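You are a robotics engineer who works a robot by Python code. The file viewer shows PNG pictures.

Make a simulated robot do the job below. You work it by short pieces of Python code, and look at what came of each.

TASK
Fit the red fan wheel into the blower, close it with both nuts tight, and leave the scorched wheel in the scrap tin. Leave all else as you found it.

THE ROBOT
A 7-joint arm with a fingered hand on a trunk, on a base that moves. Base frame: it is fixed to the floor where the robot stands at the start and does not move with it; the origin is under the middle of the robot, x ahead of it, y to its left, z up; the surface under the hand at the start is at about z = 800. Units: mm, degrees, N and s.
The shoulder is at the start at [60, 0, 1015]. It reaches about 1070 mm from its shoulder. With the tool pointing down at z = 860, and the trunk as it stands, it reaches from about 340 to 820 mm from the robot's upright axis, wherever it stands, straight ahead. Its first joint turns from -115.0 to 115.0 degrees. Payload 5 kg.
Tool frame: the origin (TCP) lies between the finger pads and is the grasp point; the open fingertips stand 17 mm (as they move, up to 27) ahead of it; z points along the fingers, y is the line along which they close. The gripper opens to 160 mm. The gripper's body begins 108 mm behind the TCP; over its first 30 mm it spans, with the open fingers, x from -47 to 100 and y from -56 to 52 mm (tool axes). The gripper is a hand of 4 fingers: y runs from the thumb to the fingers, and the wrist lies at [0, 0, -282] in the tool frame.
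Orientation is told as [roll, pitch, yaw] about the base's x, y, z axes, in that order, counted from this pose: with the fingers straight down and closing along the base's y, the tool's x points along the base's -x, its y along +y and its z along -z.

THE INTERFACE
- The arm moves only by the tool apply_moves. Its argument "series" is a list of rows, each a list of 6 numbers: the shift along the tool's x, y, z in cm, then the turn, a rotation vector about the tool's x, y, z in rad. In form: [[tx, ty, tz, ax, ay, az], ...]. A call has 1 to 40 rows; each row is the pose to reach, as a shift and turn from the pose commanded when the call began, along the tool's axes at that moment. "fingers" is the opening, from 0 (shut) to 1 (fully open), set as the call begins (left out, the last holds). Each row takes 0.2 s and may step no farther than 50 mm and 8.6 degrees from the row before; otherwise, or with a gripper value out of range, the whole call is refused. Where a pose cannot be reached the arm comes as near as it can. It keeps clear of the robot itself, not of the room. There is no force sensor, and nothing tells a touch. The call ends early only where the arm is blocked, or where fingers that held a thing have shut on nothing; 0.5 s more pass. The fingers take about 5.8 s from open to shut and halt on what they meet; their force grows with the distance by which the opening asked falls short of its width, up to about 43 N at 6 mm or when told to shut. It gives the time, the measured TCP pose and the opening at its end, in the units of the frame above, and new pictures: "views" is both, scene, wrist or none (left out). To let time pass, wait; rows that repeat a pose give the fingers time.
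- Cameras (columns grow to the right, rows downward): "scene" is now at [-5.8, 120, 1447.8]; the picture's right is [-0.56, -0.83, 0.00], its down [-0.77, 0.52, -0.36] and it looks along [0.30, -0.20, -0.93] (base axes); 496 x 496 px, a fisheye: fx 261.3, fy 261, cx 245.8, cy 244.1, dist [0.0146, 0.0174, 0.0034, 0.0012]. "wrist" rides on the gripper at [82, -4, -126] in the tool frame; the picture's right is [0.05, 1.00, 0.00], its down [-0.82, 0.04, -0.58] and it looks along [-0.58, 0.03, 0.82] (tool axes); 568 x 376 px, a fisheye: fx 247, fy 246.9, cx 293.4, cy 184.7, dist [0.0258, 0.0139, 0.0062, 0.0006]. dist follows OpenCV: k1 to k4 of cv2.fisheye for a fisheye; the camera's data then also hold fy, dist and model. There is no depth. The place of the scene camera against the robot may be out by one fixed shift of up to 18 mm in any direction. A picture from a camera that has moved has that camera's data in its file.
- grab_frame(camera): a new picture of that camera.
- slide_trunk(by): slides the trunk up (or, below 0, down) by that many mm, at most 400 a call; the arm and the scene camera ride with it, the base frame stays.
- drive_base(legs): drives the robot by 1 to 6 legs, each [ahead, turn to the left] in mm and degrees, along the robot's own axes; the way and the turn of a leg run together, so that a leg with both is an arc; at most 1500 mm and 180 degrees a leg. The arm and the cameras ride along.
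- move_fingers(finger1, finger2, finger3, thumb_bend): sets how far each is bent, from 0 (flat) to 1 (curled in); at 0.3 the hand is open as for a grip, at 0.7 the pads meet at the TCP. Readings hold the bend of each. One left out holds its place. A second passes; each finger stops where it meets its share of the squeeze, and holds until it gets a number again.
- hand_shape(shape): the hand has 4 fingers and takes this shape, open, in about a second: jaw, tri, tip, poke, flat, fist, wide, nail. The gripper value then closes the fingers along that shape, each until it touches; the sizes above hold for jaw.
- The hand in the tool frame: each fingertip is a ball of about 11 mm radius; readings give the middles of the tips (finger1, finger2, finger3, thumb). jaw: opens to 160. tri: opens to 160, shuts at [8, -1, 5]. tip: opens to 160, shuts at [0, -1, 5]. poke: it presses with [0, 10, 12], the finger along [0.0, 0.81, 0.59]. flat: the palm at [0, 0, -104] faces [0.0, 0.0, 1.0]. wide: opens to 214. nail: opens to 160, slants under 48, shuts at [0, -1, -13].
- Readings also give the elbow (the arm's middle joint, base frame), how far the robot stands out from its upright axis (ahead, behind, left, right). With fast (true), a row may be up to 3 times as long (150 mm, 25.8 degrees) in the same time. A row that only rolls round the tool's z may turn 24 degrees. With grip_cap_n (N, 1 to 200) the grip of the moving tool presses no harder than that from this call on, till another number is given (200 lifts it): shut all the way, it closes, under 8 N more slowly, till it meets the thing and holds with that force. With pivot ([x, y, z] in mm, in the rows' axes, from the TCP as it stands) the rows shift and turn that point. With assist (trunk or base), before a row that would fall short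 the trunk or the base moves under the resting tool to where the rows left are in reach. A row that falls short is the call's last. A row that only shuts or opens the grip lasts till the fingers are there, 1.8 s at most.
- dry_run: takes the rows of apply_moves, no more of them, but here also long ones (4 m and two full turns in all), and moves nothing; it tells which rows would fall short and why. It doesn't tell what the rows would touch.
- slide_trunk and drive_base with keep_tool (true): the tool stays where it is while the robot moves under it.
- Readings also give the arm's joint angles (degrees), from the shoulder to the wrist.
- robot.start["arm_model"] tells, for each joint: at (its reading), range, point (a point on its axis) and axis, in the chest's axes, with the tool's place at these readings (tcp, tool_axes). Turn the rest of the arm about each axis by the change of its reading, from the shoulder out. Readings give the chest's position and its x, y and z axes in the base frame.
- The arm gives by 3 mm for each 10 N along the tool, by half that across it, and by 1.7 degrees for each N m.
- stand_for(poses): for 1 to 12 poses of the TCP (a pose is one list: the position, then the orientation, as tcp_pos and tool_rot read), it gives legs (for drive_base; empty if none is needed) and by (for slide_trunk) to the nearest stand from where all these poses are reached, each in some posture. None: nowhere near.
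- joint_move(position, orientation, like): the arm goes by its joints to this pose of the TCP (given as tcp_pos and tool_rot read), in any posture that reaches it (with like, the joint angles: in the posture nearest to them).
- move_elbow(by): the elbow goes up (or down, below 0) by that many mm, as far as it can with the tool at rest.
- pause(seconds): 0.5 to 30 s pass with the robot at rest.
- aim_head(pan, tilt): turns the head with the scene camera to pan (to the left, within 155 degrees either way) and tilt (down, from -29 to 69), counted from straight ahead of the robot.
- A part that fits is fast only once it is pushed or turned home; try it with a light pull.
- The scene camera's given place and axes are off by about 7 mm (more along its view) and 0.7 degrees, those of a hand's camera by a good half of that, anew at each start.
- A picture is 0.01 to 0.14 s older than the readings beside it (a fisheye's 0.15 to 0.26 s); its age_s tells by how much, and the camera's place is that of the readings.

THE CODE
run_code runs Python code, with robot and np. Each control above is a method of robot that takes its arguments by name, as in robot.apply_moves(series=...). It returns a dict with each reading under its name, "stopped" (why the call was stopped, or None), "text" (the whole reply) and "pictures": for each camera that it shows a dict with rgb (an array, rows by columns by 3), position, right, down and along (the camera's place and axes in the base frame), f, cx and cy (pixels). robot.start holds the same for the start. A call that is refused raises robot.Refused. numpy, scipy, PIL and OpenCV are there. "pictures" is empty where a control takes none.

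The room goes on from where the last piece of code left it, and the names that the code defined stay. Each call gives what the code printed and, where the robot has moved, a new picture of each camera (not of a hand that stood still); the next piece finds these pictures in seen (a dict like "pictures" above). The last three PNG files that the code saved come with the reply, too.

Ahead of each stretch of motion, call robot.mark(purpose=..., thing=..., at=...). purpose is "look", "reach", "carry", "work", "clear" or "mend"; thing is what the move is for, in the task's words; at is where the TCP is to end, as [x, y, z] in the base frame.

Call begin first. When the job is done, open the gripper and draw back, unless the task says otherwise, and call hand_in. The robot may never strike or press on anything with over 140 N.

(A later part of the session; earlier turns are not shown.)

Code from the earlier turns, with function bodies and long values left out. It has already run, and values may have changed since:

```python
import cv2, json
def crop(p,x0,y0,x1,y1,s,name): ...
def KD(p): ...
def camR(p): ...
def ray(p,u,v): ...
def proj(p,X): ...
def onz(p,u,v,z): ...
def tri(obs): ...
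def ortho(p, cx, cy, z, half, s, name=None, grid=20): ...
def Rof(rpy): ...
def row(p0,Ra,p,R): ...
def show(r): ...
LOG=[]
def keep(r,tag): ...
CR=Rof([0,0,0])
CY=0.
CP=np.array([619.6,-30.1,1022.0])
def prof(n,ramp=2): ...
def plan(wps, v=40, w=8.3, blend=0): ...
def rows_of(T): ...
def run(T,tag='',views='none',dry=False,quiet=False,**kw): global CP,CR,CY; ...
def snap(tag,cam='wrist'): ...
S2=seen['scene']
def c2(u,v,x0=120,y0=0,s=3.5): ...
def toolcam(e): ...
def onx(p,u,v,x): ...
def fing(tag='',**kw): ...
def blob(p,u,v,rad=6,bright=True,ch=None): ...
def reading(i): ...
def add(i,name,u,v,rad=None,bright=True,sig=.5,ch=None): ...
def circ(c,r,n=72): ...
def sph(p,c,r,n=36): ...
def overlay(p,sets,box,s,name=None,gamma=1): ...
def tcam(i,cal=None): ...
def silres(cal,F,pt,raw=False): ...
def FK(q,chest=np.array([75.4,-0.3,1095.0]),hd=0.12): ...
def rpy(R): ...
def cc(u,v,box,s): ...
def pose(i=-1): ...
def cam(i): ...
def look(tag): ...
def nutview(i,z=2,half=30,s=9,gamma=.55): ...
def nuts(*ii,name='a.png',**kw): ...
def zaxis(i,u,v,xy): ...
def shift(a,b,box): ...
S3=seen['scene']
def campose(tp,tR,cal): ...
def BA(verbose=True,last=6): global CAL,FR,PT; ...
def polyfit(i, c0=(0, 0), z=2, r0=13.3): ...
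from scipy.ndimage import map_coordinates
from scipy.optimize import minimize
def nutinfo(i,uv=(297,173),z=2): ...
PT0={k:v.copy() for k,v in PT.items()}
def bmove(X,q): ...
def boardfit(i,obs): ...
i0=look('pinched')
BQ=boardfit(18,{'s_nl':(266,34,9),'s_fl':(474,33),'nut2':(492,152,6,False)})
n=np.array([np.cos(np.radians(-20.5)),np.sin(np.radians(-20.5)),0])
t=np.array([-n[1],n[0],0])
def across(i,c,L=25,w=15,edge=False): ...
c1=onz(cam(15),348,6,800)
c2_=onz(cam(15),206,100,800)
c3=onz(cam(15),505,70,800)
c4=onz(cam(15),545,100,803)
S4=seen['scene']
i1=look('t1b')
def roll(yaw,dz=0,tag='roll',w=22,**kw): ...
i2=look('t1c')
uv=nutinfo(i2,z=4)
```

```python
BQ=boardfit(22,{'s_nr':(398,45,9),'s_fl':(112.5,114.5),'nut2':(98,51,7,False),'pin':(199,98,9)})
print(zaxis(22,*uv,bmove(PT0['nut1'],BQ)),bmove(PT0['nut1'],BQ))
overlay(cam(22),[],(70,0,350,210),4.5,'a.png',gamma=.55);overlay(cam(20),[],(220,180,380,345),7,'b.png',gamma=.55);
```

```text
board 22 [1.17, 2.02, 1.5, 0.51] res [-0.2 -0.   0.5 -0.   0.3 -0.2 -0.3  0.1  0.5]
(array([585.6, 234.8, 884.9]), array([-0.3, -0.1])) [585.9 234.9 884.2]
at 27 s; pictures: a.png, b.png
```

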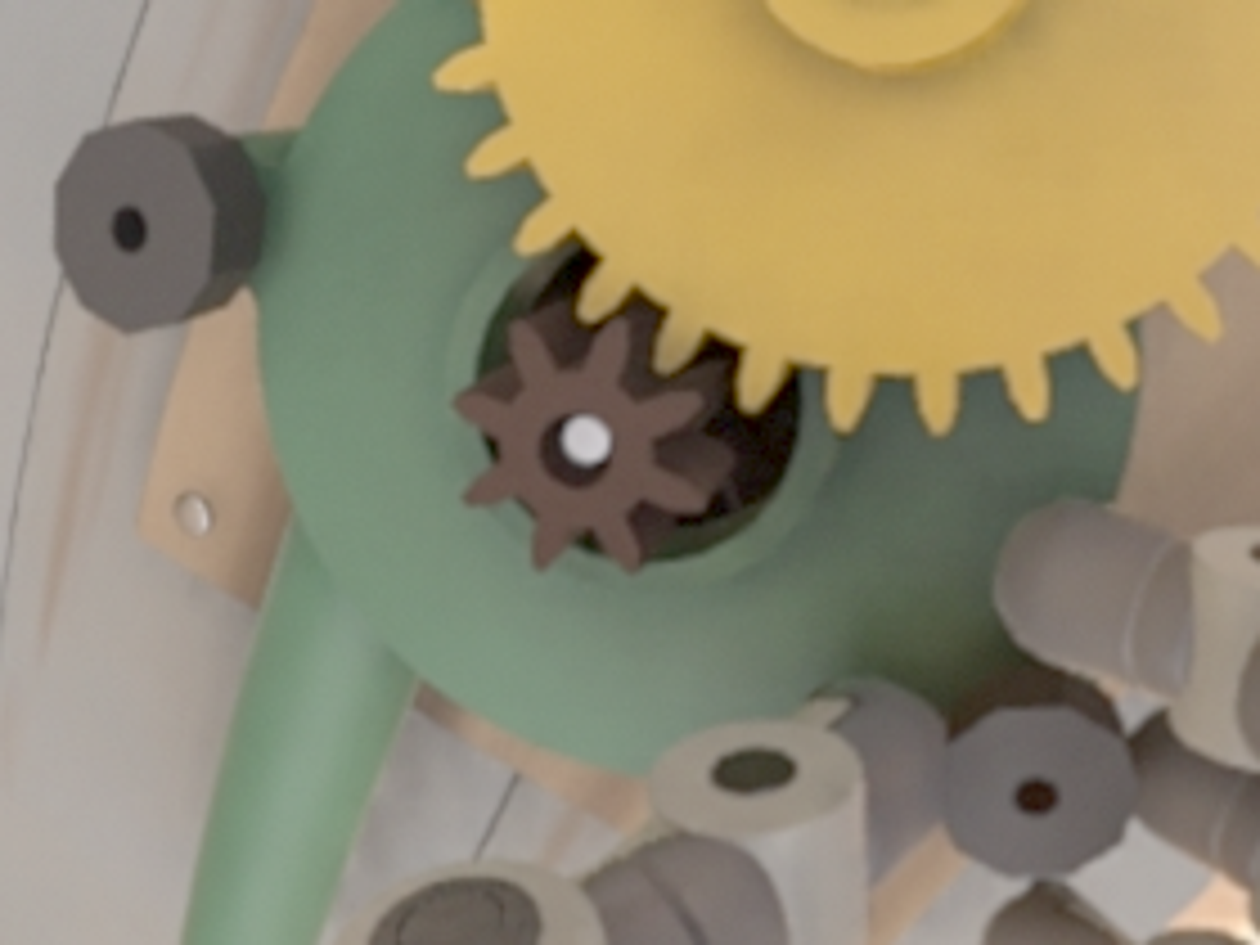

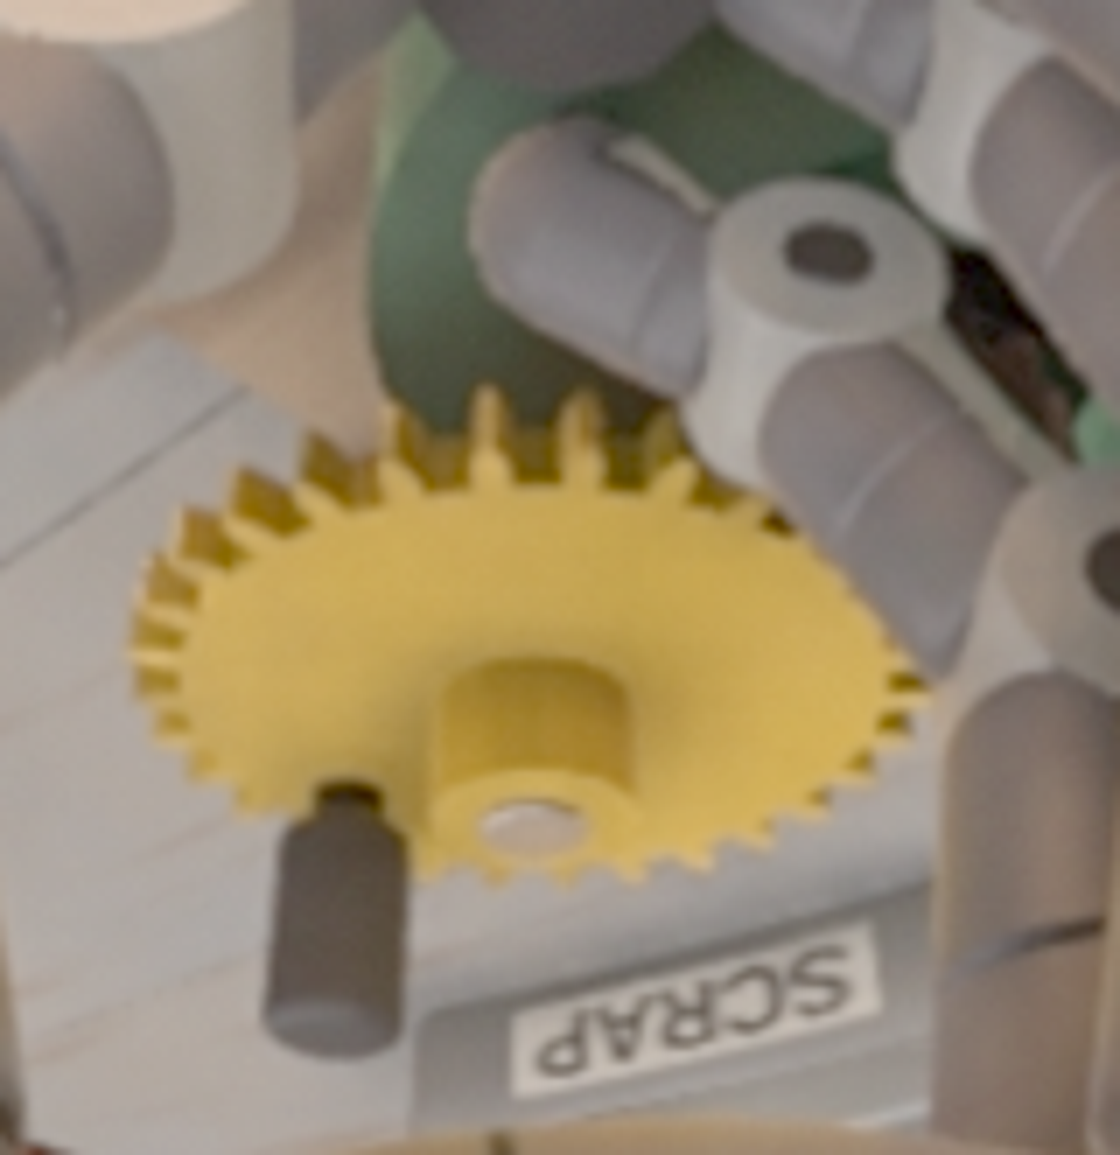

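```python
run([[586,233.5,891.5,105]],'pull')
i3=look('pull');uv=nutinfo(i3,z=4)
BQ=boardfit(i3,{'s_nr':(398,45,9),'nut2':(98,51,7,False),'pin':(199,98,9)})
print(zaxis(i3,*uv,bmove(PT0['nut1'],BQ)),bmove(PT0['nut1'],BQ))
```

```text
23 pull cmd [586.  233.5 891.5] 105.0 | None [589.7, 232.9, 889.2] [-0.3, 0.2, 105.0] w 25.7 [0.72, 0.62, 0.72, 0.67] [[29.6, 6.6, 4.0], [-0.3, 24.3, 9.0], [-29.8, 6.7, 4.2], [0.8, -20.8, 6.3]] j [12.4, 36.0, 50.0, 109.7, -51.7, 59.5, -155.0]
24 pull
 pose [588.6 233.5 889.4] [-0.31, 0.15, 105.0]
24 hole [299.8 176.1] [-1.6  3. ] poly [-1.37, 3.07, 13.73, 33.69] world ang 35.3
board 24 [-0.44, -0.04, 0.09, 0.5] res [-0.4 -0.1  0.2 -0.2  0.1  0.1  0.5]
(array([585.2, 234.4, 885. ]), array([-0., -0.])) [585.2 234.4 884.2]
at 28 s; pictures: scene, wrist
```

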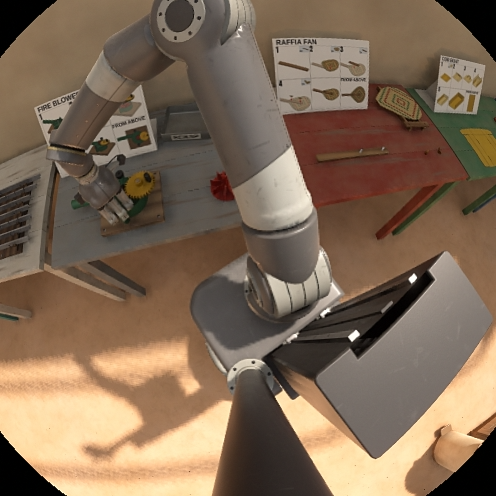

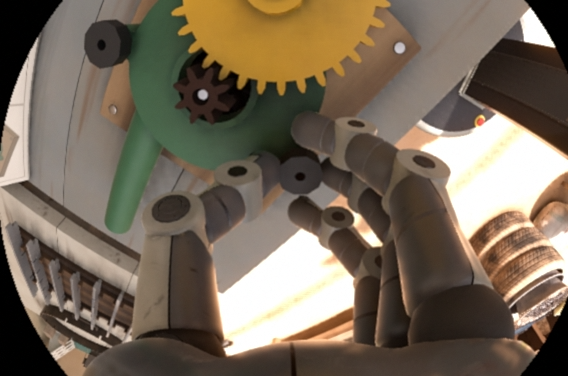

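```python
def look(tag):
    keep(robot.pause(seconds=0.5),'settle');snap(tag);i=len(LOG)-1;print(' pose',pose(i)[0],np.round(rpy(pose(i)[1]),2).tolist(),'-cmd',pose(i)[0]-CP);return i
def backswing(yaw,xyz,up=6,tag='back'):
    T=plan([[*xyz,yaw]],w=23);s=(T[:,3]-CY)/(yaw-CY)
    for k in (1,.5,0):
        Q=T.copy();Q[:,2]+=k*up*np.minimum(1,3*np.minimum(s,1-s))
        try: return run(Q,tag)
        except robot.Refused as e: print('refused',k,e)
    return run(plan([[*xyz,yaw]]),tag)
robot.mark(purpose='work',thing='near nut',at=[586,234,892])
fing('open',finger2=0.61,thumb_bend=0.61)
backswing(-250,[586,233.5,888])
i=look('wound');nutinfo(i,z=4)
```

```text
25 open | None [584.6, 234.6, 892.8] [-0.2, 0.1, 105.0] w 33.5 [0.72, 0.6, 0.72, 0.61] [[29.6, 6.6, 4.0], [0.6, 29.1, 8.0], [-29.8, 6.7, 4.2], [-0.1, -31.7, 3.6]]
26 back cmd [586.  233.5 888. ] -250.0 | None [584.6, 233.4, 890.3] [-0.1, -0.1, 109.9] w 33.6 [0.72, 0.61, 0.72, 0.61] [[29.6, 6.6, 4.0], [-0.2, 28.6, 7.5], [-29.8, 6.7, 4.2], [0.5, -30.9, 4.8]] j [-45.3, 27.5, -21.7, 110.1, 0.3, 52.2, 162.3]
28 wound
 pose [585.  234.  888.7] [-0.17, -0.04, 110.02] -cmd [-1.   0.5  0.7]
28 hole [292.9 173.7] [ 0.  -1.3] poly [0.26, -1.22, 13.85, 35.44] world ang 2.6
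at 34 s; pictures: scene, wrist
```

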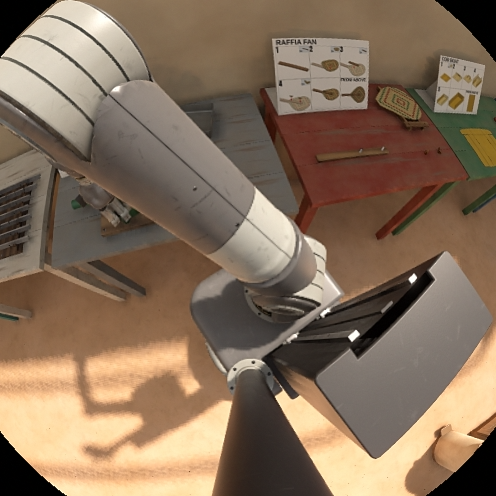

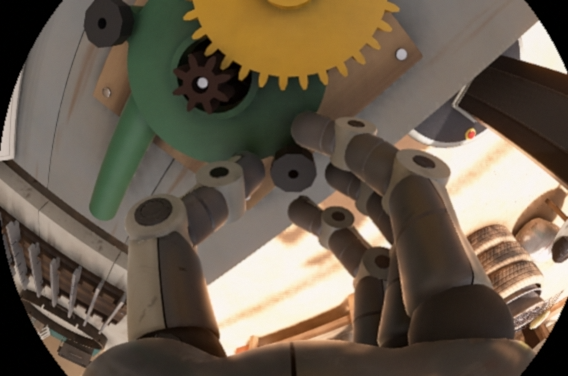

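```python
def stroke(yaw,dz,pull=2.5,tag='stroke',w=20,xy=None):
    xy=CP[:2] if xy is None else xy
    T=plan([[xy[0],xy[1],CP[2]+dz,yaw]],w=w);T[-3:,2]+=pull*np.array([1/3,2/3,1]);return run(T,tag)
fing('pinch',finger2=0.70,thumb_bend=0.655)
stroke(108,1.0,xy=[586,234])
i=look('t2');uv=nutinfo(i,z=4);print(zaxis(i,*uv,PT0['nut1']))
nuts(28,i,z=4)
```

```text
29 pinch | None [585.5, 235.6, 889.1] [-0.2, -0.1, 110.0] w 27.3 [0.72, 0.63, 0.72, 0.65] [[29.6, 6.6, 4.0], [-0.3, 23.3, 9.2], [-29.8, 6.7, 4.2], [-0.1, -23.1, 3.9]]
30 stroke cmd [586.  234.  891.5] 108.0 | None [587.8, 233.2, 890.3] [0.0, 0.1, 108.4] w 26.8 [0.72, 0.62, 0.72, 0.64] [[29.6, 6.6, 4.0], [-0.4, 24.4, 8.9], [-29.8, 6.7, 4.2], [0.1, -23.0, 1.9]] j [13.6, 36.8, 51.8, 109.6, -53.2, 60.7, -157.9]
32 t2
 pose [587.3 234.5 890.9] [-0.12, 0.05, 108.48] -cmd [ 1.3  0.5 -0.6]
32 hole [297.5 173.9] [-0.   1.6] poly [0.21, 1.61, 13.76, 3.46] world ang 33.0
(array([585.6, 234.5, 885.9]), array([-0.1, -0.1]))
at 40 s; pictures: scene, wrist, a.png
```

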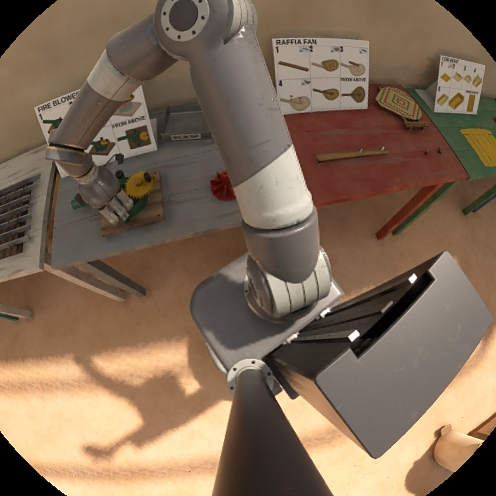

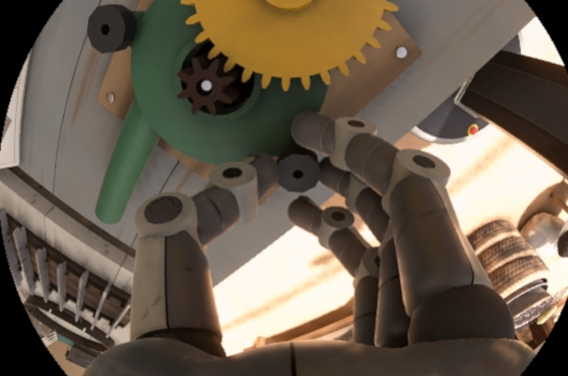

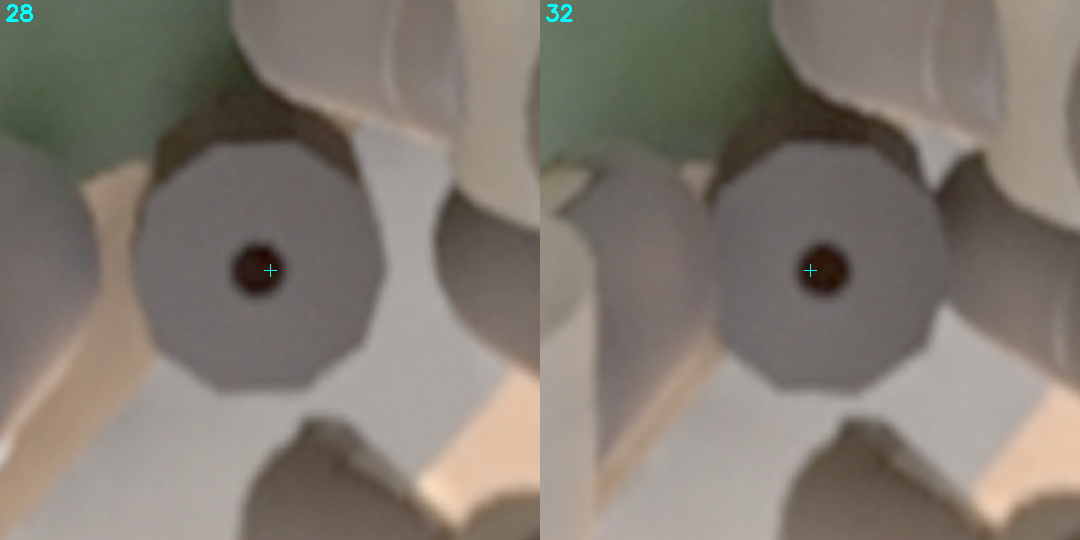

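```python
fing('open',finger2=0.61,thumb_bend=0.61)
backswing(-240,[586,234,886.8])
fing('pinch',finger2=0.675,thumb_bend=0.665)
stroke(108,1.0,pull=3,xy=[586,234])
i=look('t3');uv=nutinfo(i,z=3);print(zaxis(i,*uv,PT0['nut1']))
nuts(32,i,z=3)
```

```text
33 open | None [584.0, 234.2, 892.8] [-0.1, 0.0, 108.2] w 32.7 [0.72, 0.61, 0.72, 0.61] [[29.6, 6.6, 4.0], [0.3, 28.6, 6.7], [-29.8, 6.7, 4.2], [0.3, -30.5, 3.9]]
34 back cmd [586.  234.  886.8] -240.0 | None [586.0, 233.9, 886.5] [0.0, 0.0, 120.1] w 32.7 [0.72, 0.61, 0.72, 0.61] [[29.6, 6.6, 4.0], [-0.5, 28.2, 5.9], [-29.8, 6.7, 4.2], [0.3, -30.5, 3.9]] j [-42.9, 27.3, -18.9, 109.9, -1.4, 52.1, 153.6]
35 pinch | None [587.5, 236.0, 887.7] [-0.2, 0.0, 120.2] w 26.5 [0.72, 0.62, 0.72, 0.67] [[29.6, 6.6, 4.0], [0.1, 25.3, 7.9], [-29.8, 6.7, 4.2], [0.3, -22.3, 4.9]]
36 stroke cmd [586.  234.  890.8] 108.0 | None [587.5, 234.6, 889.4] [-0.2, 0.0, 108.1] w 26.7 [0.72, 0.62, 0.72, 0.66] [[29.6, 6.6, 4.0], [0.1, 25.3, 7.9], [-29.8, 6.7, 4.2], [0.3, -22.3, 4.9]] j [14.3, 37.6, 53.0, 109.5, -54.5, 61.1, -156.7]
38 t3
 pose [587.3 235.2 889.5] [-0.17, -0.03, 108.07] -cmd [ 1.3  1.2 -1.3]
38 hole [298.8 174.9] [-0.   2.3] poly [0.2, 2.3, 13.84, 12.71] world ang 23.4
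(array([585.1, 234.3, 886.8]), array([-0.6, -0.3]))
at 51 s; pictures: scene, wrist, a.png
```

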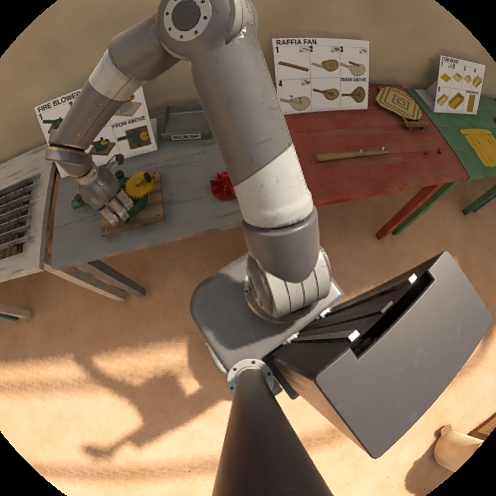

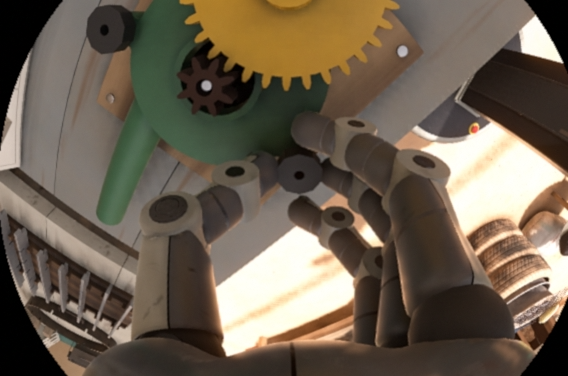

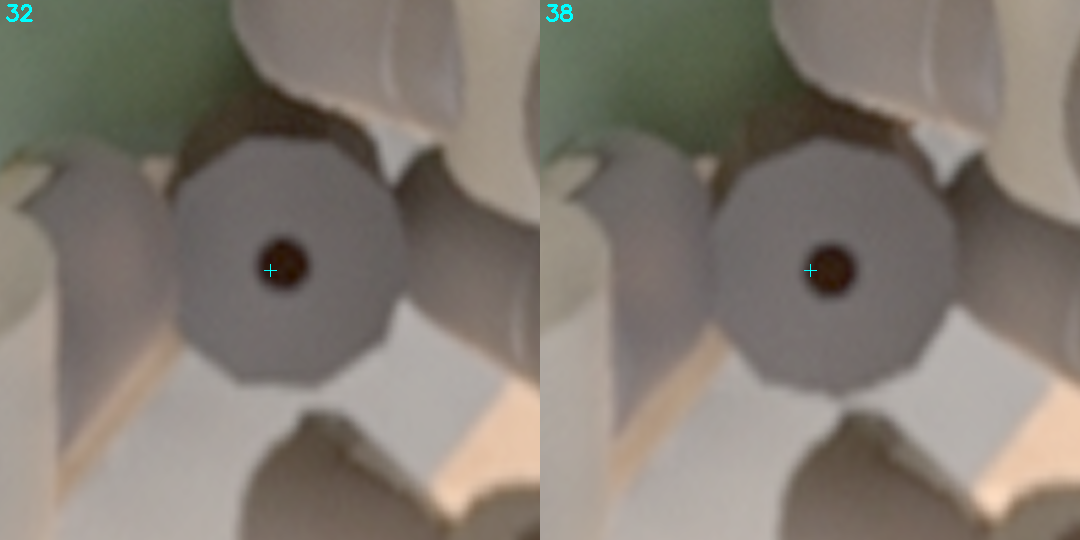

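```python
def nutstate(i,xy,z=3):
    uv=blob(tcam(i),298,174,9,False);X,e=zaxis(i,*uv,xy);p,R=pose(i);zt=(R.T@(X-p))[2]
    c=onz(tcam(i),*uv,zt);q=polyfit(i,c[:2],zt);ang=(rpy(R)[2]-q[3])%36
    print(' nut top',X,'off',e,'in tool',c,'poly',np.round(q,2).tolist(),'ang',round(ang,1));return X[2],ang,c
def flat_yaw(ang,lo,hi,aim=16):
    ys=np.arange(lo,hi+.1,1.);return float(ys[np.argmin(np.abs((ys-ang-aim+18)%36-18))])
def unscrew(xy,cxy,top,ang,lo,hi,end,n):
    for k in range(n):
        fing('open',finger2=0.61,thumb_bend=0.61)
        backswing(flat_yaw(ang,lo,hi),[*cxy,top+.3])
        fing('pinch',finger2=0.675,thumb_bend=0.665)
        r=stroke(end,1.0,pull=3.5,xy=cxy)
        i=look('turn');t,ang,c=nutstate(i,xy);rise=t-top;top=t
        if rise>2 or rise<.3 or r['stopped'] or abs(c[0])>3: break
    return top,ang,i
top,ang,i=unscrew(PT0['nut1'],[585.8,234],886.8,23.4,-252,-228,108,2)
nuts(38,i,z=3)
```

```text
39 open | None [585.1, 234.8, 891.9] [-0.1, 0.0, 108.1] w 33.5 [0.72, 0.61, 0.72, 0.61] [[29.6, 6.6, 4.0], [0.3, 28.5, 6.4], [-29.8, 6.7, 4.2], [0.5, -32.0, 3.8]]
40 back cmd [585.8 234.  887.1] -249.0 | None [583.5, 235.8, 887.9] [0.3, 0.1, 110.8] w 33.2 [0.72, 0.61, 0.72, 0.61] [[29.6, 6.6, 4.0], [0.2, 27.6, 6.4], [-29.8, 6.7, 4.2], [0.6, -30.8, 3.4]] j [-43.5, 27.5, -19.4, 109.7, -1.3, 52.5, 162.7]
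41 pinch | None [586.5, 236.5, 888.0] [-0.1, 0.0, 111.2] w 26.5 [0.72, 0.62, 0.72, 0.66] [[29.6, 6.6, 4.0], [-0.6, 23.3, 8.1], [-29.8, 6.7, 4.2], [0.4, -22.5, 5.2]]
42 stroke cmd [585.8 234.  891.6] 108.0 | None [588.5, 232.8, 889.8] [-0.1, 0.1, 108.1] w 26.3 [0.72, 0.63, 0.72, 0.65] [[29.6, 6.6, 4.0], [0.2, 24.8, 9.5], [-29.8, 6.7, 4.2], [-0.3, -21.6, 4.3]] j [15.0, 37.8, 53.8, 109.7, -55.4, 61.5, -156.4]
44 turn
 pose [587.9 233.  889.9] [-0.19, 0.24, 108.44] -cmd [ 2.1 -1.  -1.7]
 nut top [585.3 234.4 887.2] off [-0.5 -0.2] in tool [-2.1  2.1  2.7] poly [-1.92, 2.07, 13.89, 2.08] ang 34.4
45 open | None [585.0, 234.8, 893.1] [0.0, 0.1, 108.1] w 33.3 [0.72, 0.61, 0.72, 0.61] [[29.6, 6.6, 4.0], [0.1, 27.7, 6.0], [-29.8, 6.7, 4.2], [-0.1, -30.6, 3.2]]
46 back cmd [585.8 234.  887.5] -238.0 | None [584.3, 234.1, 886.8] [0.0, -0.3, 122.1] w 33.2 [0.72, 0.61, 0.72, 0.61] [[29.6, 6.6, 4.0], [0.0, 29.2, 6.3], [-29.8, 6.7, 4.2], [-0.1, -30.6, 3.2]] j [-40.0, 26.9, -15.3, 109.8, -3.6, 51.9, 153.3]
47 pinch | None [587.6, 236.7, 888.5] [-0.1, -0.2, 122.4] w 26.4 [0.72, 0.62, 0.72, 0.66] [[29.6, 6.6, 4.0], [0.7, 25.1, 7.8], [-29.8, 6.7, 4.2], [0.2, -21.7, 5.4]]
48 stroke cmd [585.8 234.  892. ] 108.0 | None [586.1, 236.2, 891.7] [-0.1, 0.1, 108.3] w 27.0 [0.72, 0.63, 0.72, 0.65] [[29.6, 6.6, 4.0], [0.4, 24.0, 7.9], [-29.8, 6.5, 3.0], [-0.1, -22.6, 5.1]] j [15.5, 38.1, 54.8, 109.7, -55.9, 62.1, -156.1]
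50 turn
 pose [585.9 235.3 892.2] [-0.09, -0.05, 108.05] -cmd [0.1 1.3 0.2]
 nut top [585.3 234.4 893.5] off [-0.4 -0.2] in tool [ 0.6  0.8 -1.3] poly [0.85, 0.82, 13.11, 4.78] ang 31.3
at 74 s; pictures: scene, wrist, a.png
```

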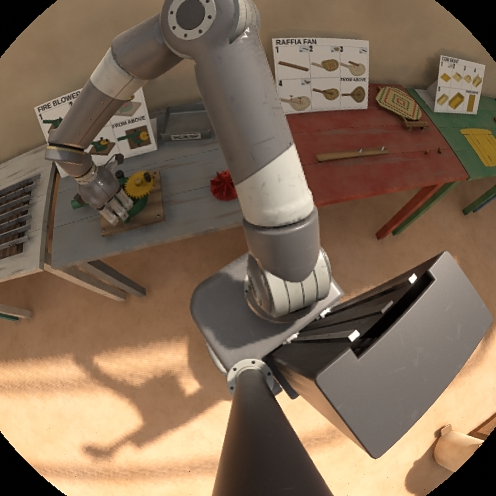

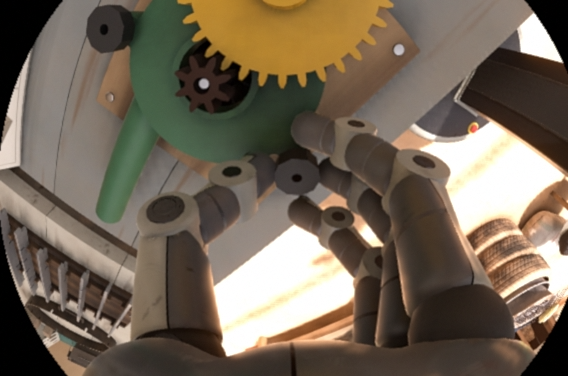

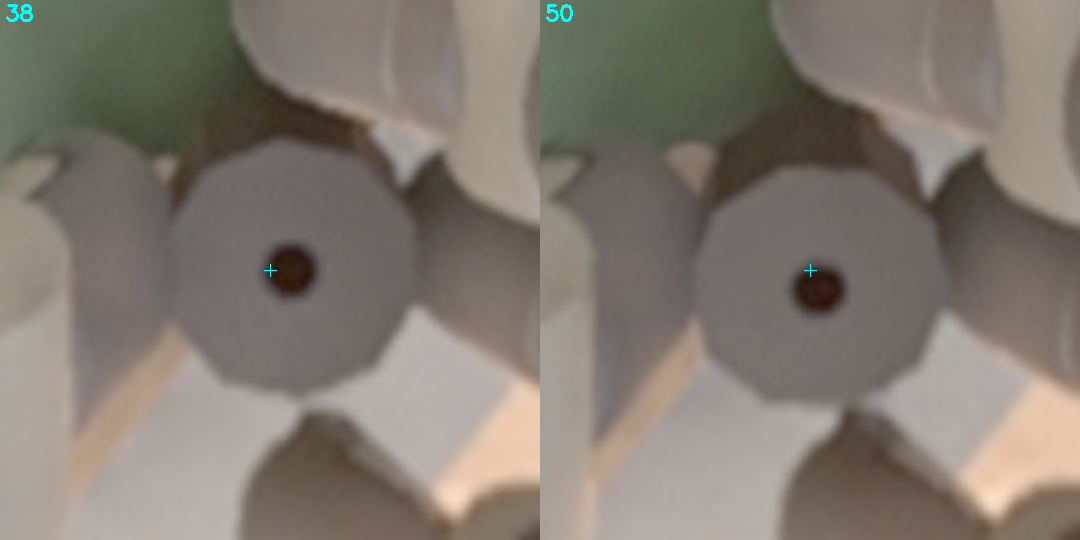

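```python
robot.mark(purpose='carry',thing='near nut',at=[637,385,821])
T=plan([[585.8,234,925,108],[637,385,915,-15],[637,385,832,-20]],blend=20)
T=np.vstack([[[585.8,234,897,108]],T])
run(T,dry=True)
run(T,'nut1 over bench')
i=look('nut1 over bench')
nuts(50,i,z=3)
```

```text
21 every row is in reach
fingertips at the last pose, as now bent (base frame): [[609.0, 402.0, 829.0], [643.0, 408.0, 826.0], [666.0, 381.0, 830.0], [627.0, 362.0, 828.0]]
51 nut1 over bench cmd [637. 385. 832.] -20.0 | None [635.5, 386.3, 834.0] [0.0, -0.1, -20.0] w 28.6 [0.72, 0.64, 0.72, 0.65] [[29.6, 6.6, 4.0], [0.0, 22.6, 7.7], [-29.8, 6.5, 3.0], [-0.5, -24.6, 5.7]] j [-18.4, 49.4, 28.8, 84.2, -44.0, 62.6, -31.7]
53 nut1 over bench
 pose [635.8 385.  832.9] [-0.03, -0.03, -20.02] -cmd [-1.2 -0.   0.9]
at 79 s; pictures: scene, wrist, a.png
```

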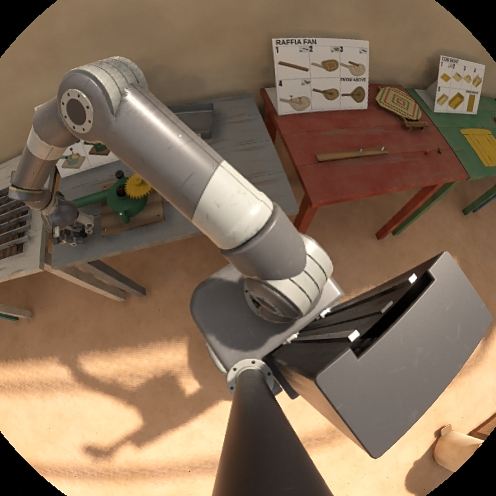

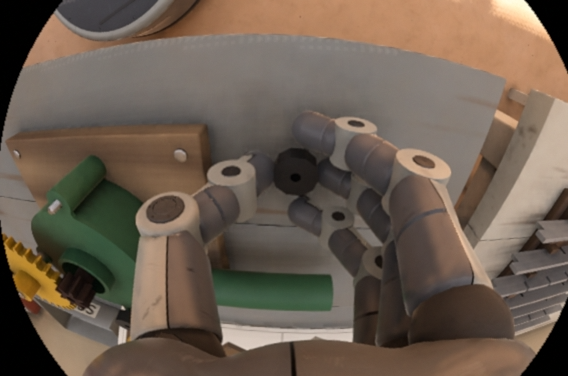

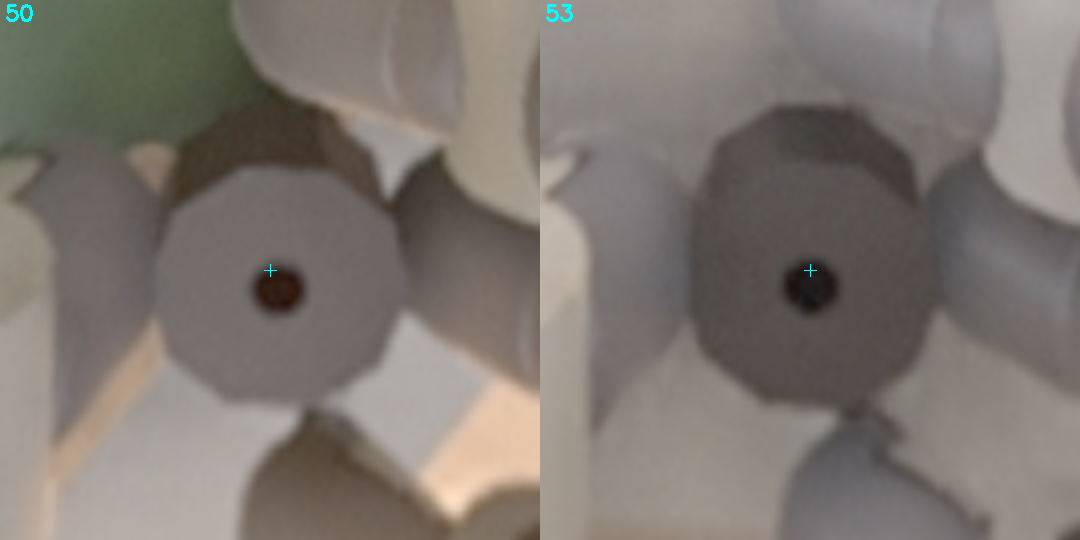

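```python
overlay(cam(53),[],(0,130,160,330),6,'b.png',gamma=.6)
run(plan([[637,385,819.5,-20]],v=7),'nut1 down')
robot.mark(purpose='clear',thing='near nut',at=[637,385,821])
fing('open',finger2=0.60,thumb_bend=0.60)
i=look('nut1 released');nutinfo(i,z=3)
nuts(53,i,z=3)
```

```text
54 nut1 down cmd [637.  385.  819.5] -20.0 | None [635.5, 386.3, 820.9] [-0.1, -0.1, -20.0] w 28.6 [0.72, 0.64, 0.72, 0.65] [[29.6, 6.6, 4.0], [0.0, 22.6, 7.7], [-29.8, 6.5, 3.0], [-0.5, -24.6, 5.7]] j [-18.8, 50.5, 28.4, 84.2, -44.2, 61.3, -31.0]
55 open | None [635.6, 386.2, 821.0] [0.0, -0.1, -20.0] w 35.3 [0.72, 0.6, 0.72, 0.6] [[29.6, 6.6, 4.0], [-0.2, 29.5, 6.3], [-29.8, 6.5, 3.0], [0.0, -33.4, 4.6]]
57 nut1 released
 pose [635.8 385.4 820.3] [-0.02, -0.03, -20.05] -cmd [-1.2  0.4  0.8]
57 hole [294.7 174.4] [ 0.1 -0.2] poly [0.26, -0.18, 13.76, 3.8] world ang 12.2
at 81 s; pictures: scene, wrist, b.png, a.png
```

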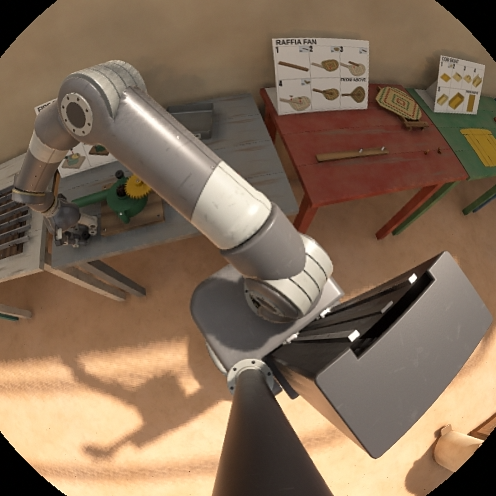

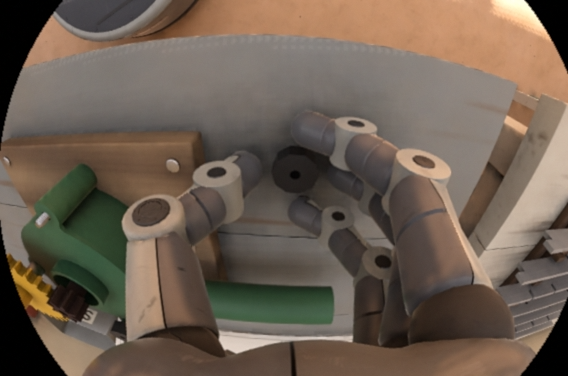

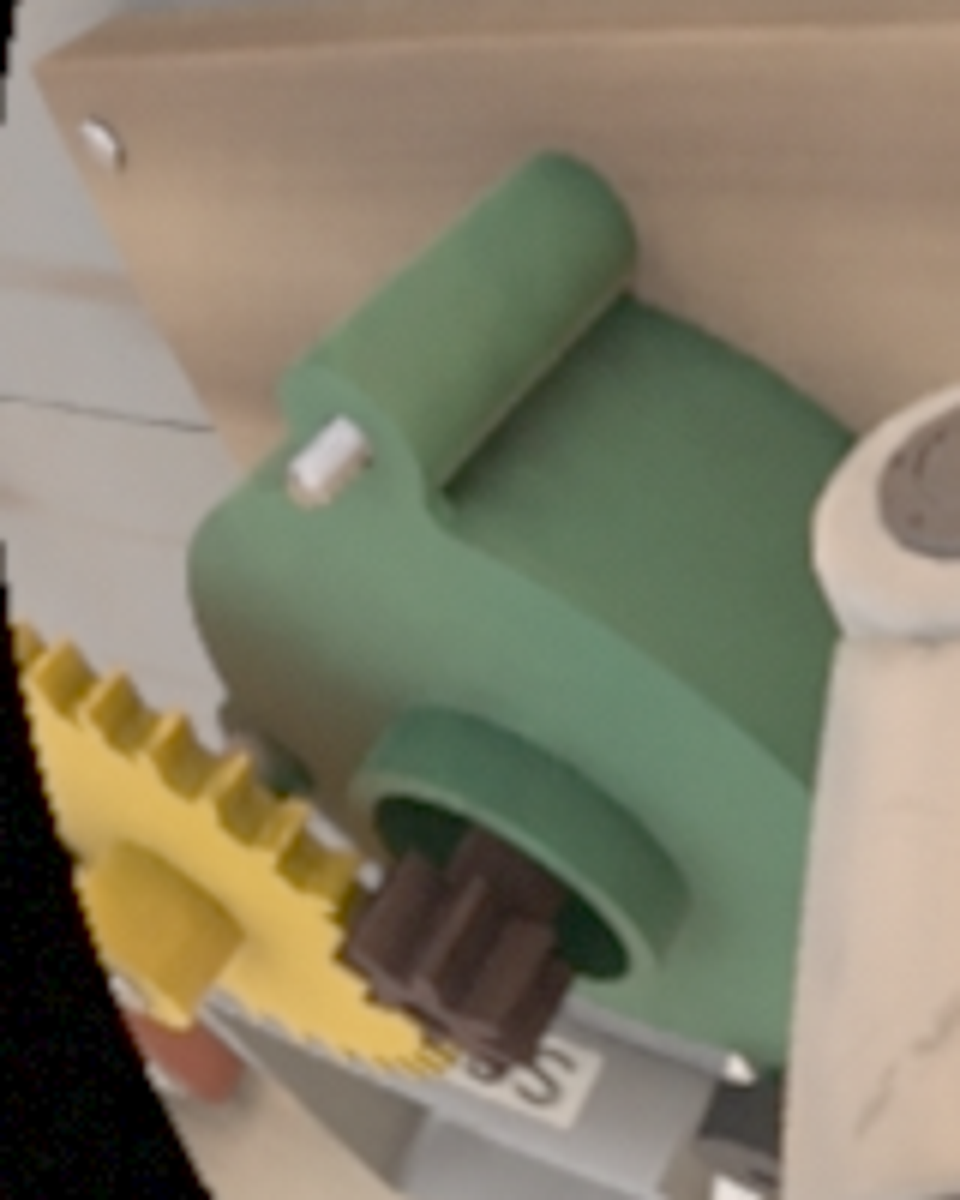

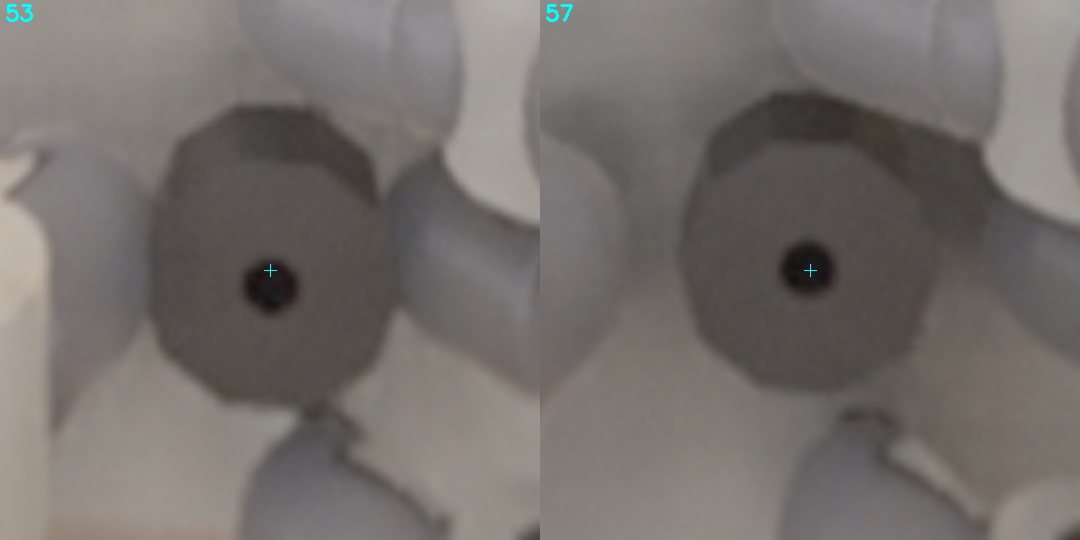

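```python
def polyfit_w(p,c,r0=13.75):
    g=cv2.GaussianBlur(np.asarray(p['rgb']).astype(np.float32),(0,0),.7)**.5
    def sc(q):
        a=np.radians(q[3]+36*np.arange(10))[:,None];t=np.linspace(-.3,.3,7)[None,:]*q[2]
        def smp(r):
            X=np.stack([q[0]+r*np.cos(a)-t*np.sin(a),q[1]+r*np.sin(a)+t*np.cos(a),c[2]+0*t*a],-1).reshape(-1,3)
            uv=proj(p,X);return np.stack([map_coordinates(g[...,k],uv[:,::-1].T,order=1) for k in range(3)],1)
        return -np.sqrt(np.linalg.norm(smp(q[2]+.4)-smp(q[2]-.4),axis=1)+.02).mean()
    best=min((minimize(sc,[c[0],c[1],r0,a],method='Nelder-Mead',options={'initial_simplex':np.array([c[0],c[1],r0,a])+np.vstack([np.zeros(4),np.diag([.5,.5,.3,4])])}) for a in (0,9,18,27)),key=lambda s:s.fun)
    q=best.x;q[3]%=36;return q
N1=onz(cam(57),294.7,174.4,817.3);print(N1,polyfit_w(cam(57),N1))
for i in (28,32,50):
    X=onz(cam(i),*blob(cam(i),*proj(cam(i),PT0['nut2'])[0],7,False),883.7);q=polyfit_w(cam(i),X);print(i,X,q)
y0=flat_yaw(q[3],-252,-218,14);print(y0)
robot.mark(purpose='reach',thing='far nut',at=[723,183,888])
T=plan([[637,385,930,-60],[724,182.6,935,y0+10],[724,182.6,897,y0]],blend=30)
T=np.vstack([[[637,385,829,-20]],[[637,385,842,-21]],T[T[:,2]>852]])
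run(T,dry=True)
print(np.round(T[:5],1))
```

```text
[635.6 385.2 817.3] [635.5 385.3  13.8  12.2]
28 [724.1 183.2 883.7] [723.9 183.6  13.6  26.8]
32 [723.9 183.5 883.7] [723.7 183.4  13.9  32.5]
50 [723.9 183.6 883.7] [723.7 183.6  13.9  33.1]
-241.0
29 would fall short: row 23, 24, 25, 26, 27, 28, 29 (row 23: joint 7 at its end (1 is at the shoulder); short by 1.0 mm and 48.0 degrees; another posture of the arm reaches the last pose; with assist the robot looks for a place from which the rows are in reach)
fingertips at the last pose, as now bent (base frame): [[732.0, 155.0, 894.0], [697.0, 169.0, 892.0], [703.0, 207.0, 895.0], [752.0, 200.0, 894.0]]
[[637.  385.  829.  -20. ]
 [637.  385.  842.  -21. ]
 [637.  385.  864.7 -36.4]
 [637.  385.  887.3 -44.6]
 [637.3 384.3 908.3 -52.7]]
at 81 s; pictures: scene, wrist
```

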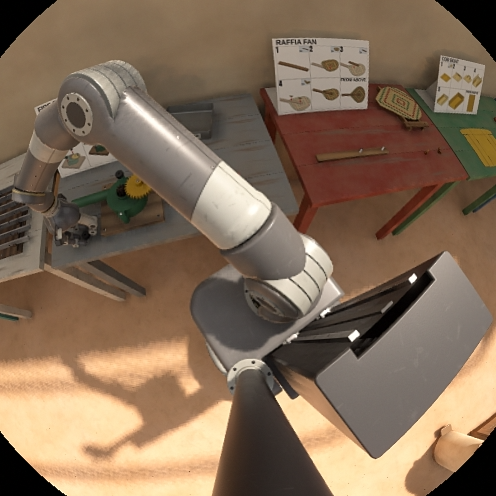

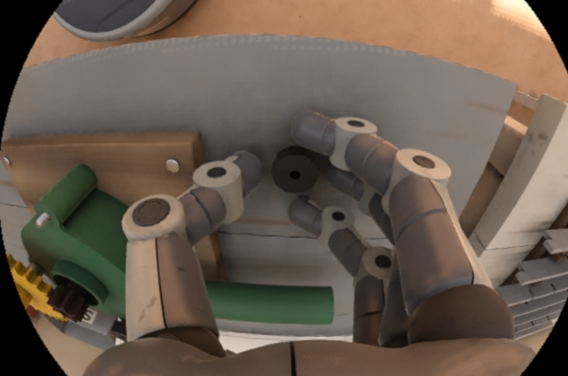

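```python
def rows_of(T): return [list(map(float,np.r_[CR.T@(t[:3]-CP)/10,0,0,-np.radians(t[3]-CY)])) for t in T]
def ok(T):
    t=robot.dry_run(series=rows_of(np.array(T)))['text']
    if not t.startswith('every row'): print(t);raise Exception('not in reach')
    return T
T=ok(plan([[637,385,845,-20],[637,385,935,-45],[724,182.6,935,y0+5],[724,182.6,898,y0]],blend=25,v=30))
run(T,'above far')
i=look('above far');uv=blob(cam(i),*proj(cam(i),PT0['nut2'])[0],9,False);X=onz(cam(i),*uv,883.7);print(X,polyfit_w(cam(i),X))
overlay(cam(i),[circ(X,14.3,20)],(150,0,450,240),4,'a.png',gamma=.7);
```

```text
58 above far cmd [724.  182.6 898. ] -241.0 | None [723.6, 183.3, 898.9] [-0.1, 0.0, 118.9] w 34.9 [0.72, 0.6, 0.72, 0.6] [[29.6, 6.6, 4.0], [0.1, 30.7, 6.0], [-29.8, 6.5, 3.0], [-0.3, -33.7, 4.4]] j [-27.8, 39.3, -15.5, 86.7, -5.8, 65.2, 142.4]
60 above far
 pose [723.4 182.4 899. ] [-0.1, -0.02, 118.95] -cmd [-0.6 -0.2  1. ]
[722.8 182.9 883.7] [722.9 182.9  13.9  32.7]
at 88 s; pictures: scene, wrist, a.png
```

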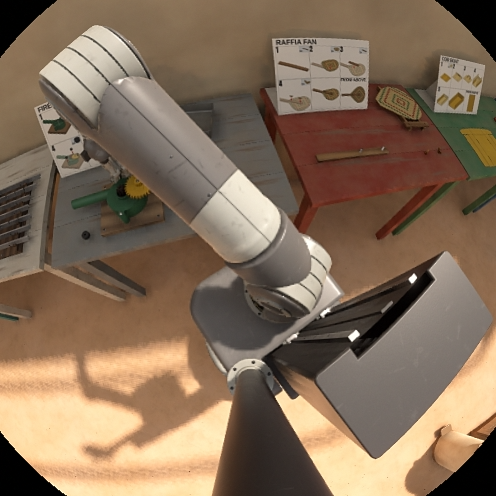

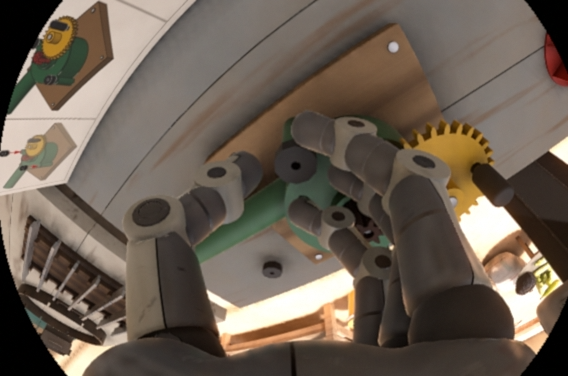

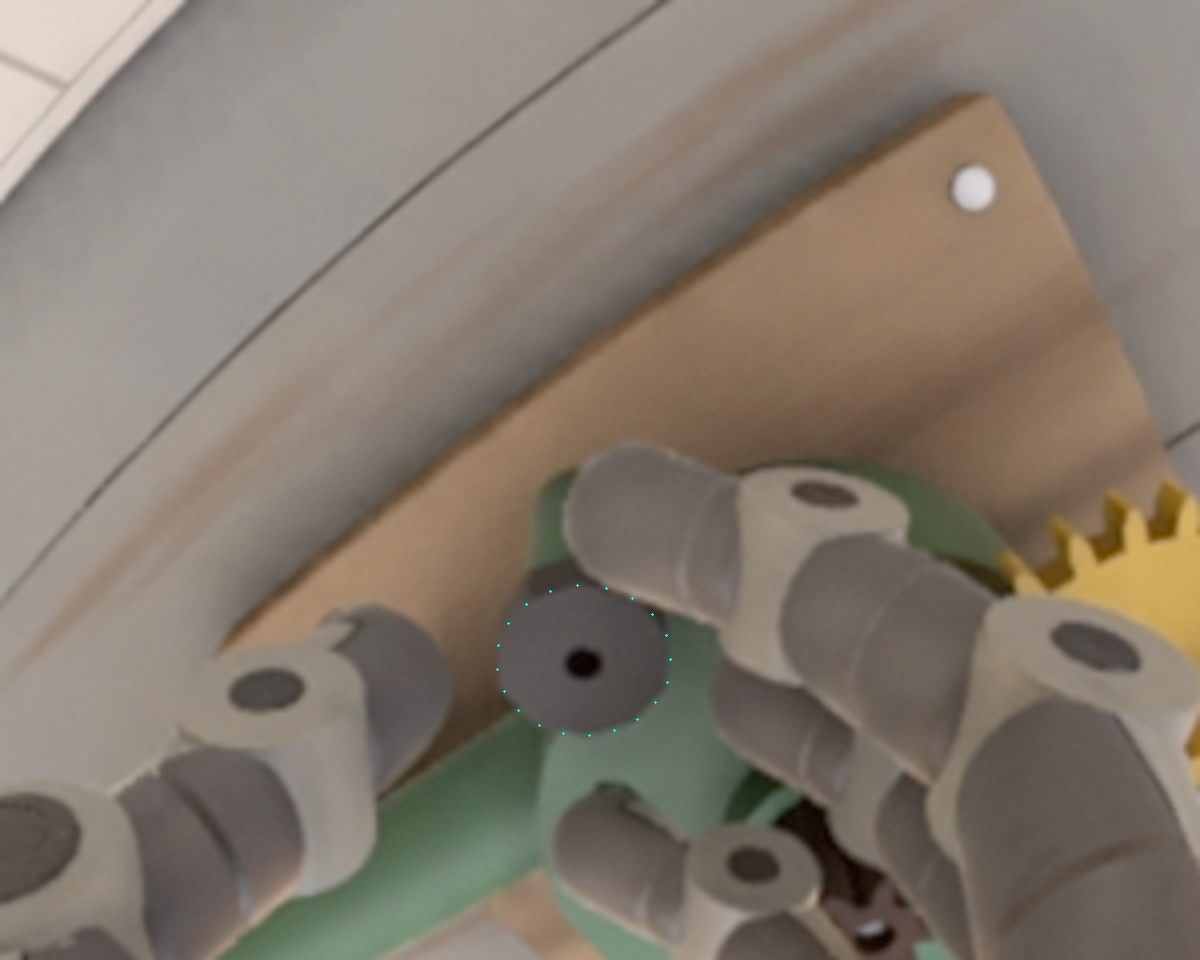

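```python
run(plan([[723.7,183.1,886.3,y0]],v=8),'at far',grip_cap_n=25)
robot.mark(purpose='work',thing='far nut',at=[723,183,890])
fing('pinch',finger2=0.68,thumb_bend=0.675)
def stroke(yaw,dz,pull=2.5,tag='stroke',w=20,xy=None,**kw):
    xy=CP[:2] if xy is None else xy
    T=plan([[xy[0],xy[1],CP[2]+dz,yaw]],w=w);T[-3:,2]+=pull*np.array([1/3,2/3,1]);return run(ok(T),tag,**kw)
stroke(95,1.2,pull=1,w=16)
i=look('far t1');top,ang,c=nutstate(i,PT0['nut2'])
nuts(i,z=4)
```

```text
61 at far cmd [723.7 183.1 886.3] -241.0 | None [723.1, 184.9, 888.9] [0.0, 0.0, 119.0] w 34.9 [0.72, 0.61, 0.72, 0.6] [[29.6, 6.6, 4.0], [-0.5, 28.7, 6.4], [-29.8, 6.5, 3.0], [-0.3, -33.7, 4.4]] j [-27.8, 40.2, -15.3, 86.8, -5.2, 64.1, 142.7]
62 pinch | None [726.4, 185.9, 888.8] [-0.1, 0.0, 119.1] w 24.4 [0.72, 0.61, 0.72, 0.67] [[29.6, 6.6, 4.0], [1.1, 28.0, 9.9], [-29.8, 6.5, 3.0], [0.0, -18.5, 5.2]]
63 stroke cmd [723.7 183.1 888.5] 95.0 | None [725.7, 186.6, 891.5] [0.1, -0.2, 95.1] w 26.0 [0.72, 0.61, 0.72, 0.65] [[29.6, 6.6, 4.0], [0.8, 25.3, 11.6], [-29.8, 6.5, 3.0], [-0.7, -20.7, 2.8]] j [14.0, 49.5, 48.5, 86.1, -60.3, 74.0, -162.5]
65 far t1
 pose [724.9 186.  891. ] [0.15, -0.09, 95.16] -cmd [1.2 2.9 2.5]
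 nut top [722.5 183.1 885.4] off [-0.5 -0.1] in tool [2.6 2.6 5.6] poly [2.82, 2.6, 13.91, 0.99] ang 22.2
at 96 s; pictures: scene, wrist, a.png
```

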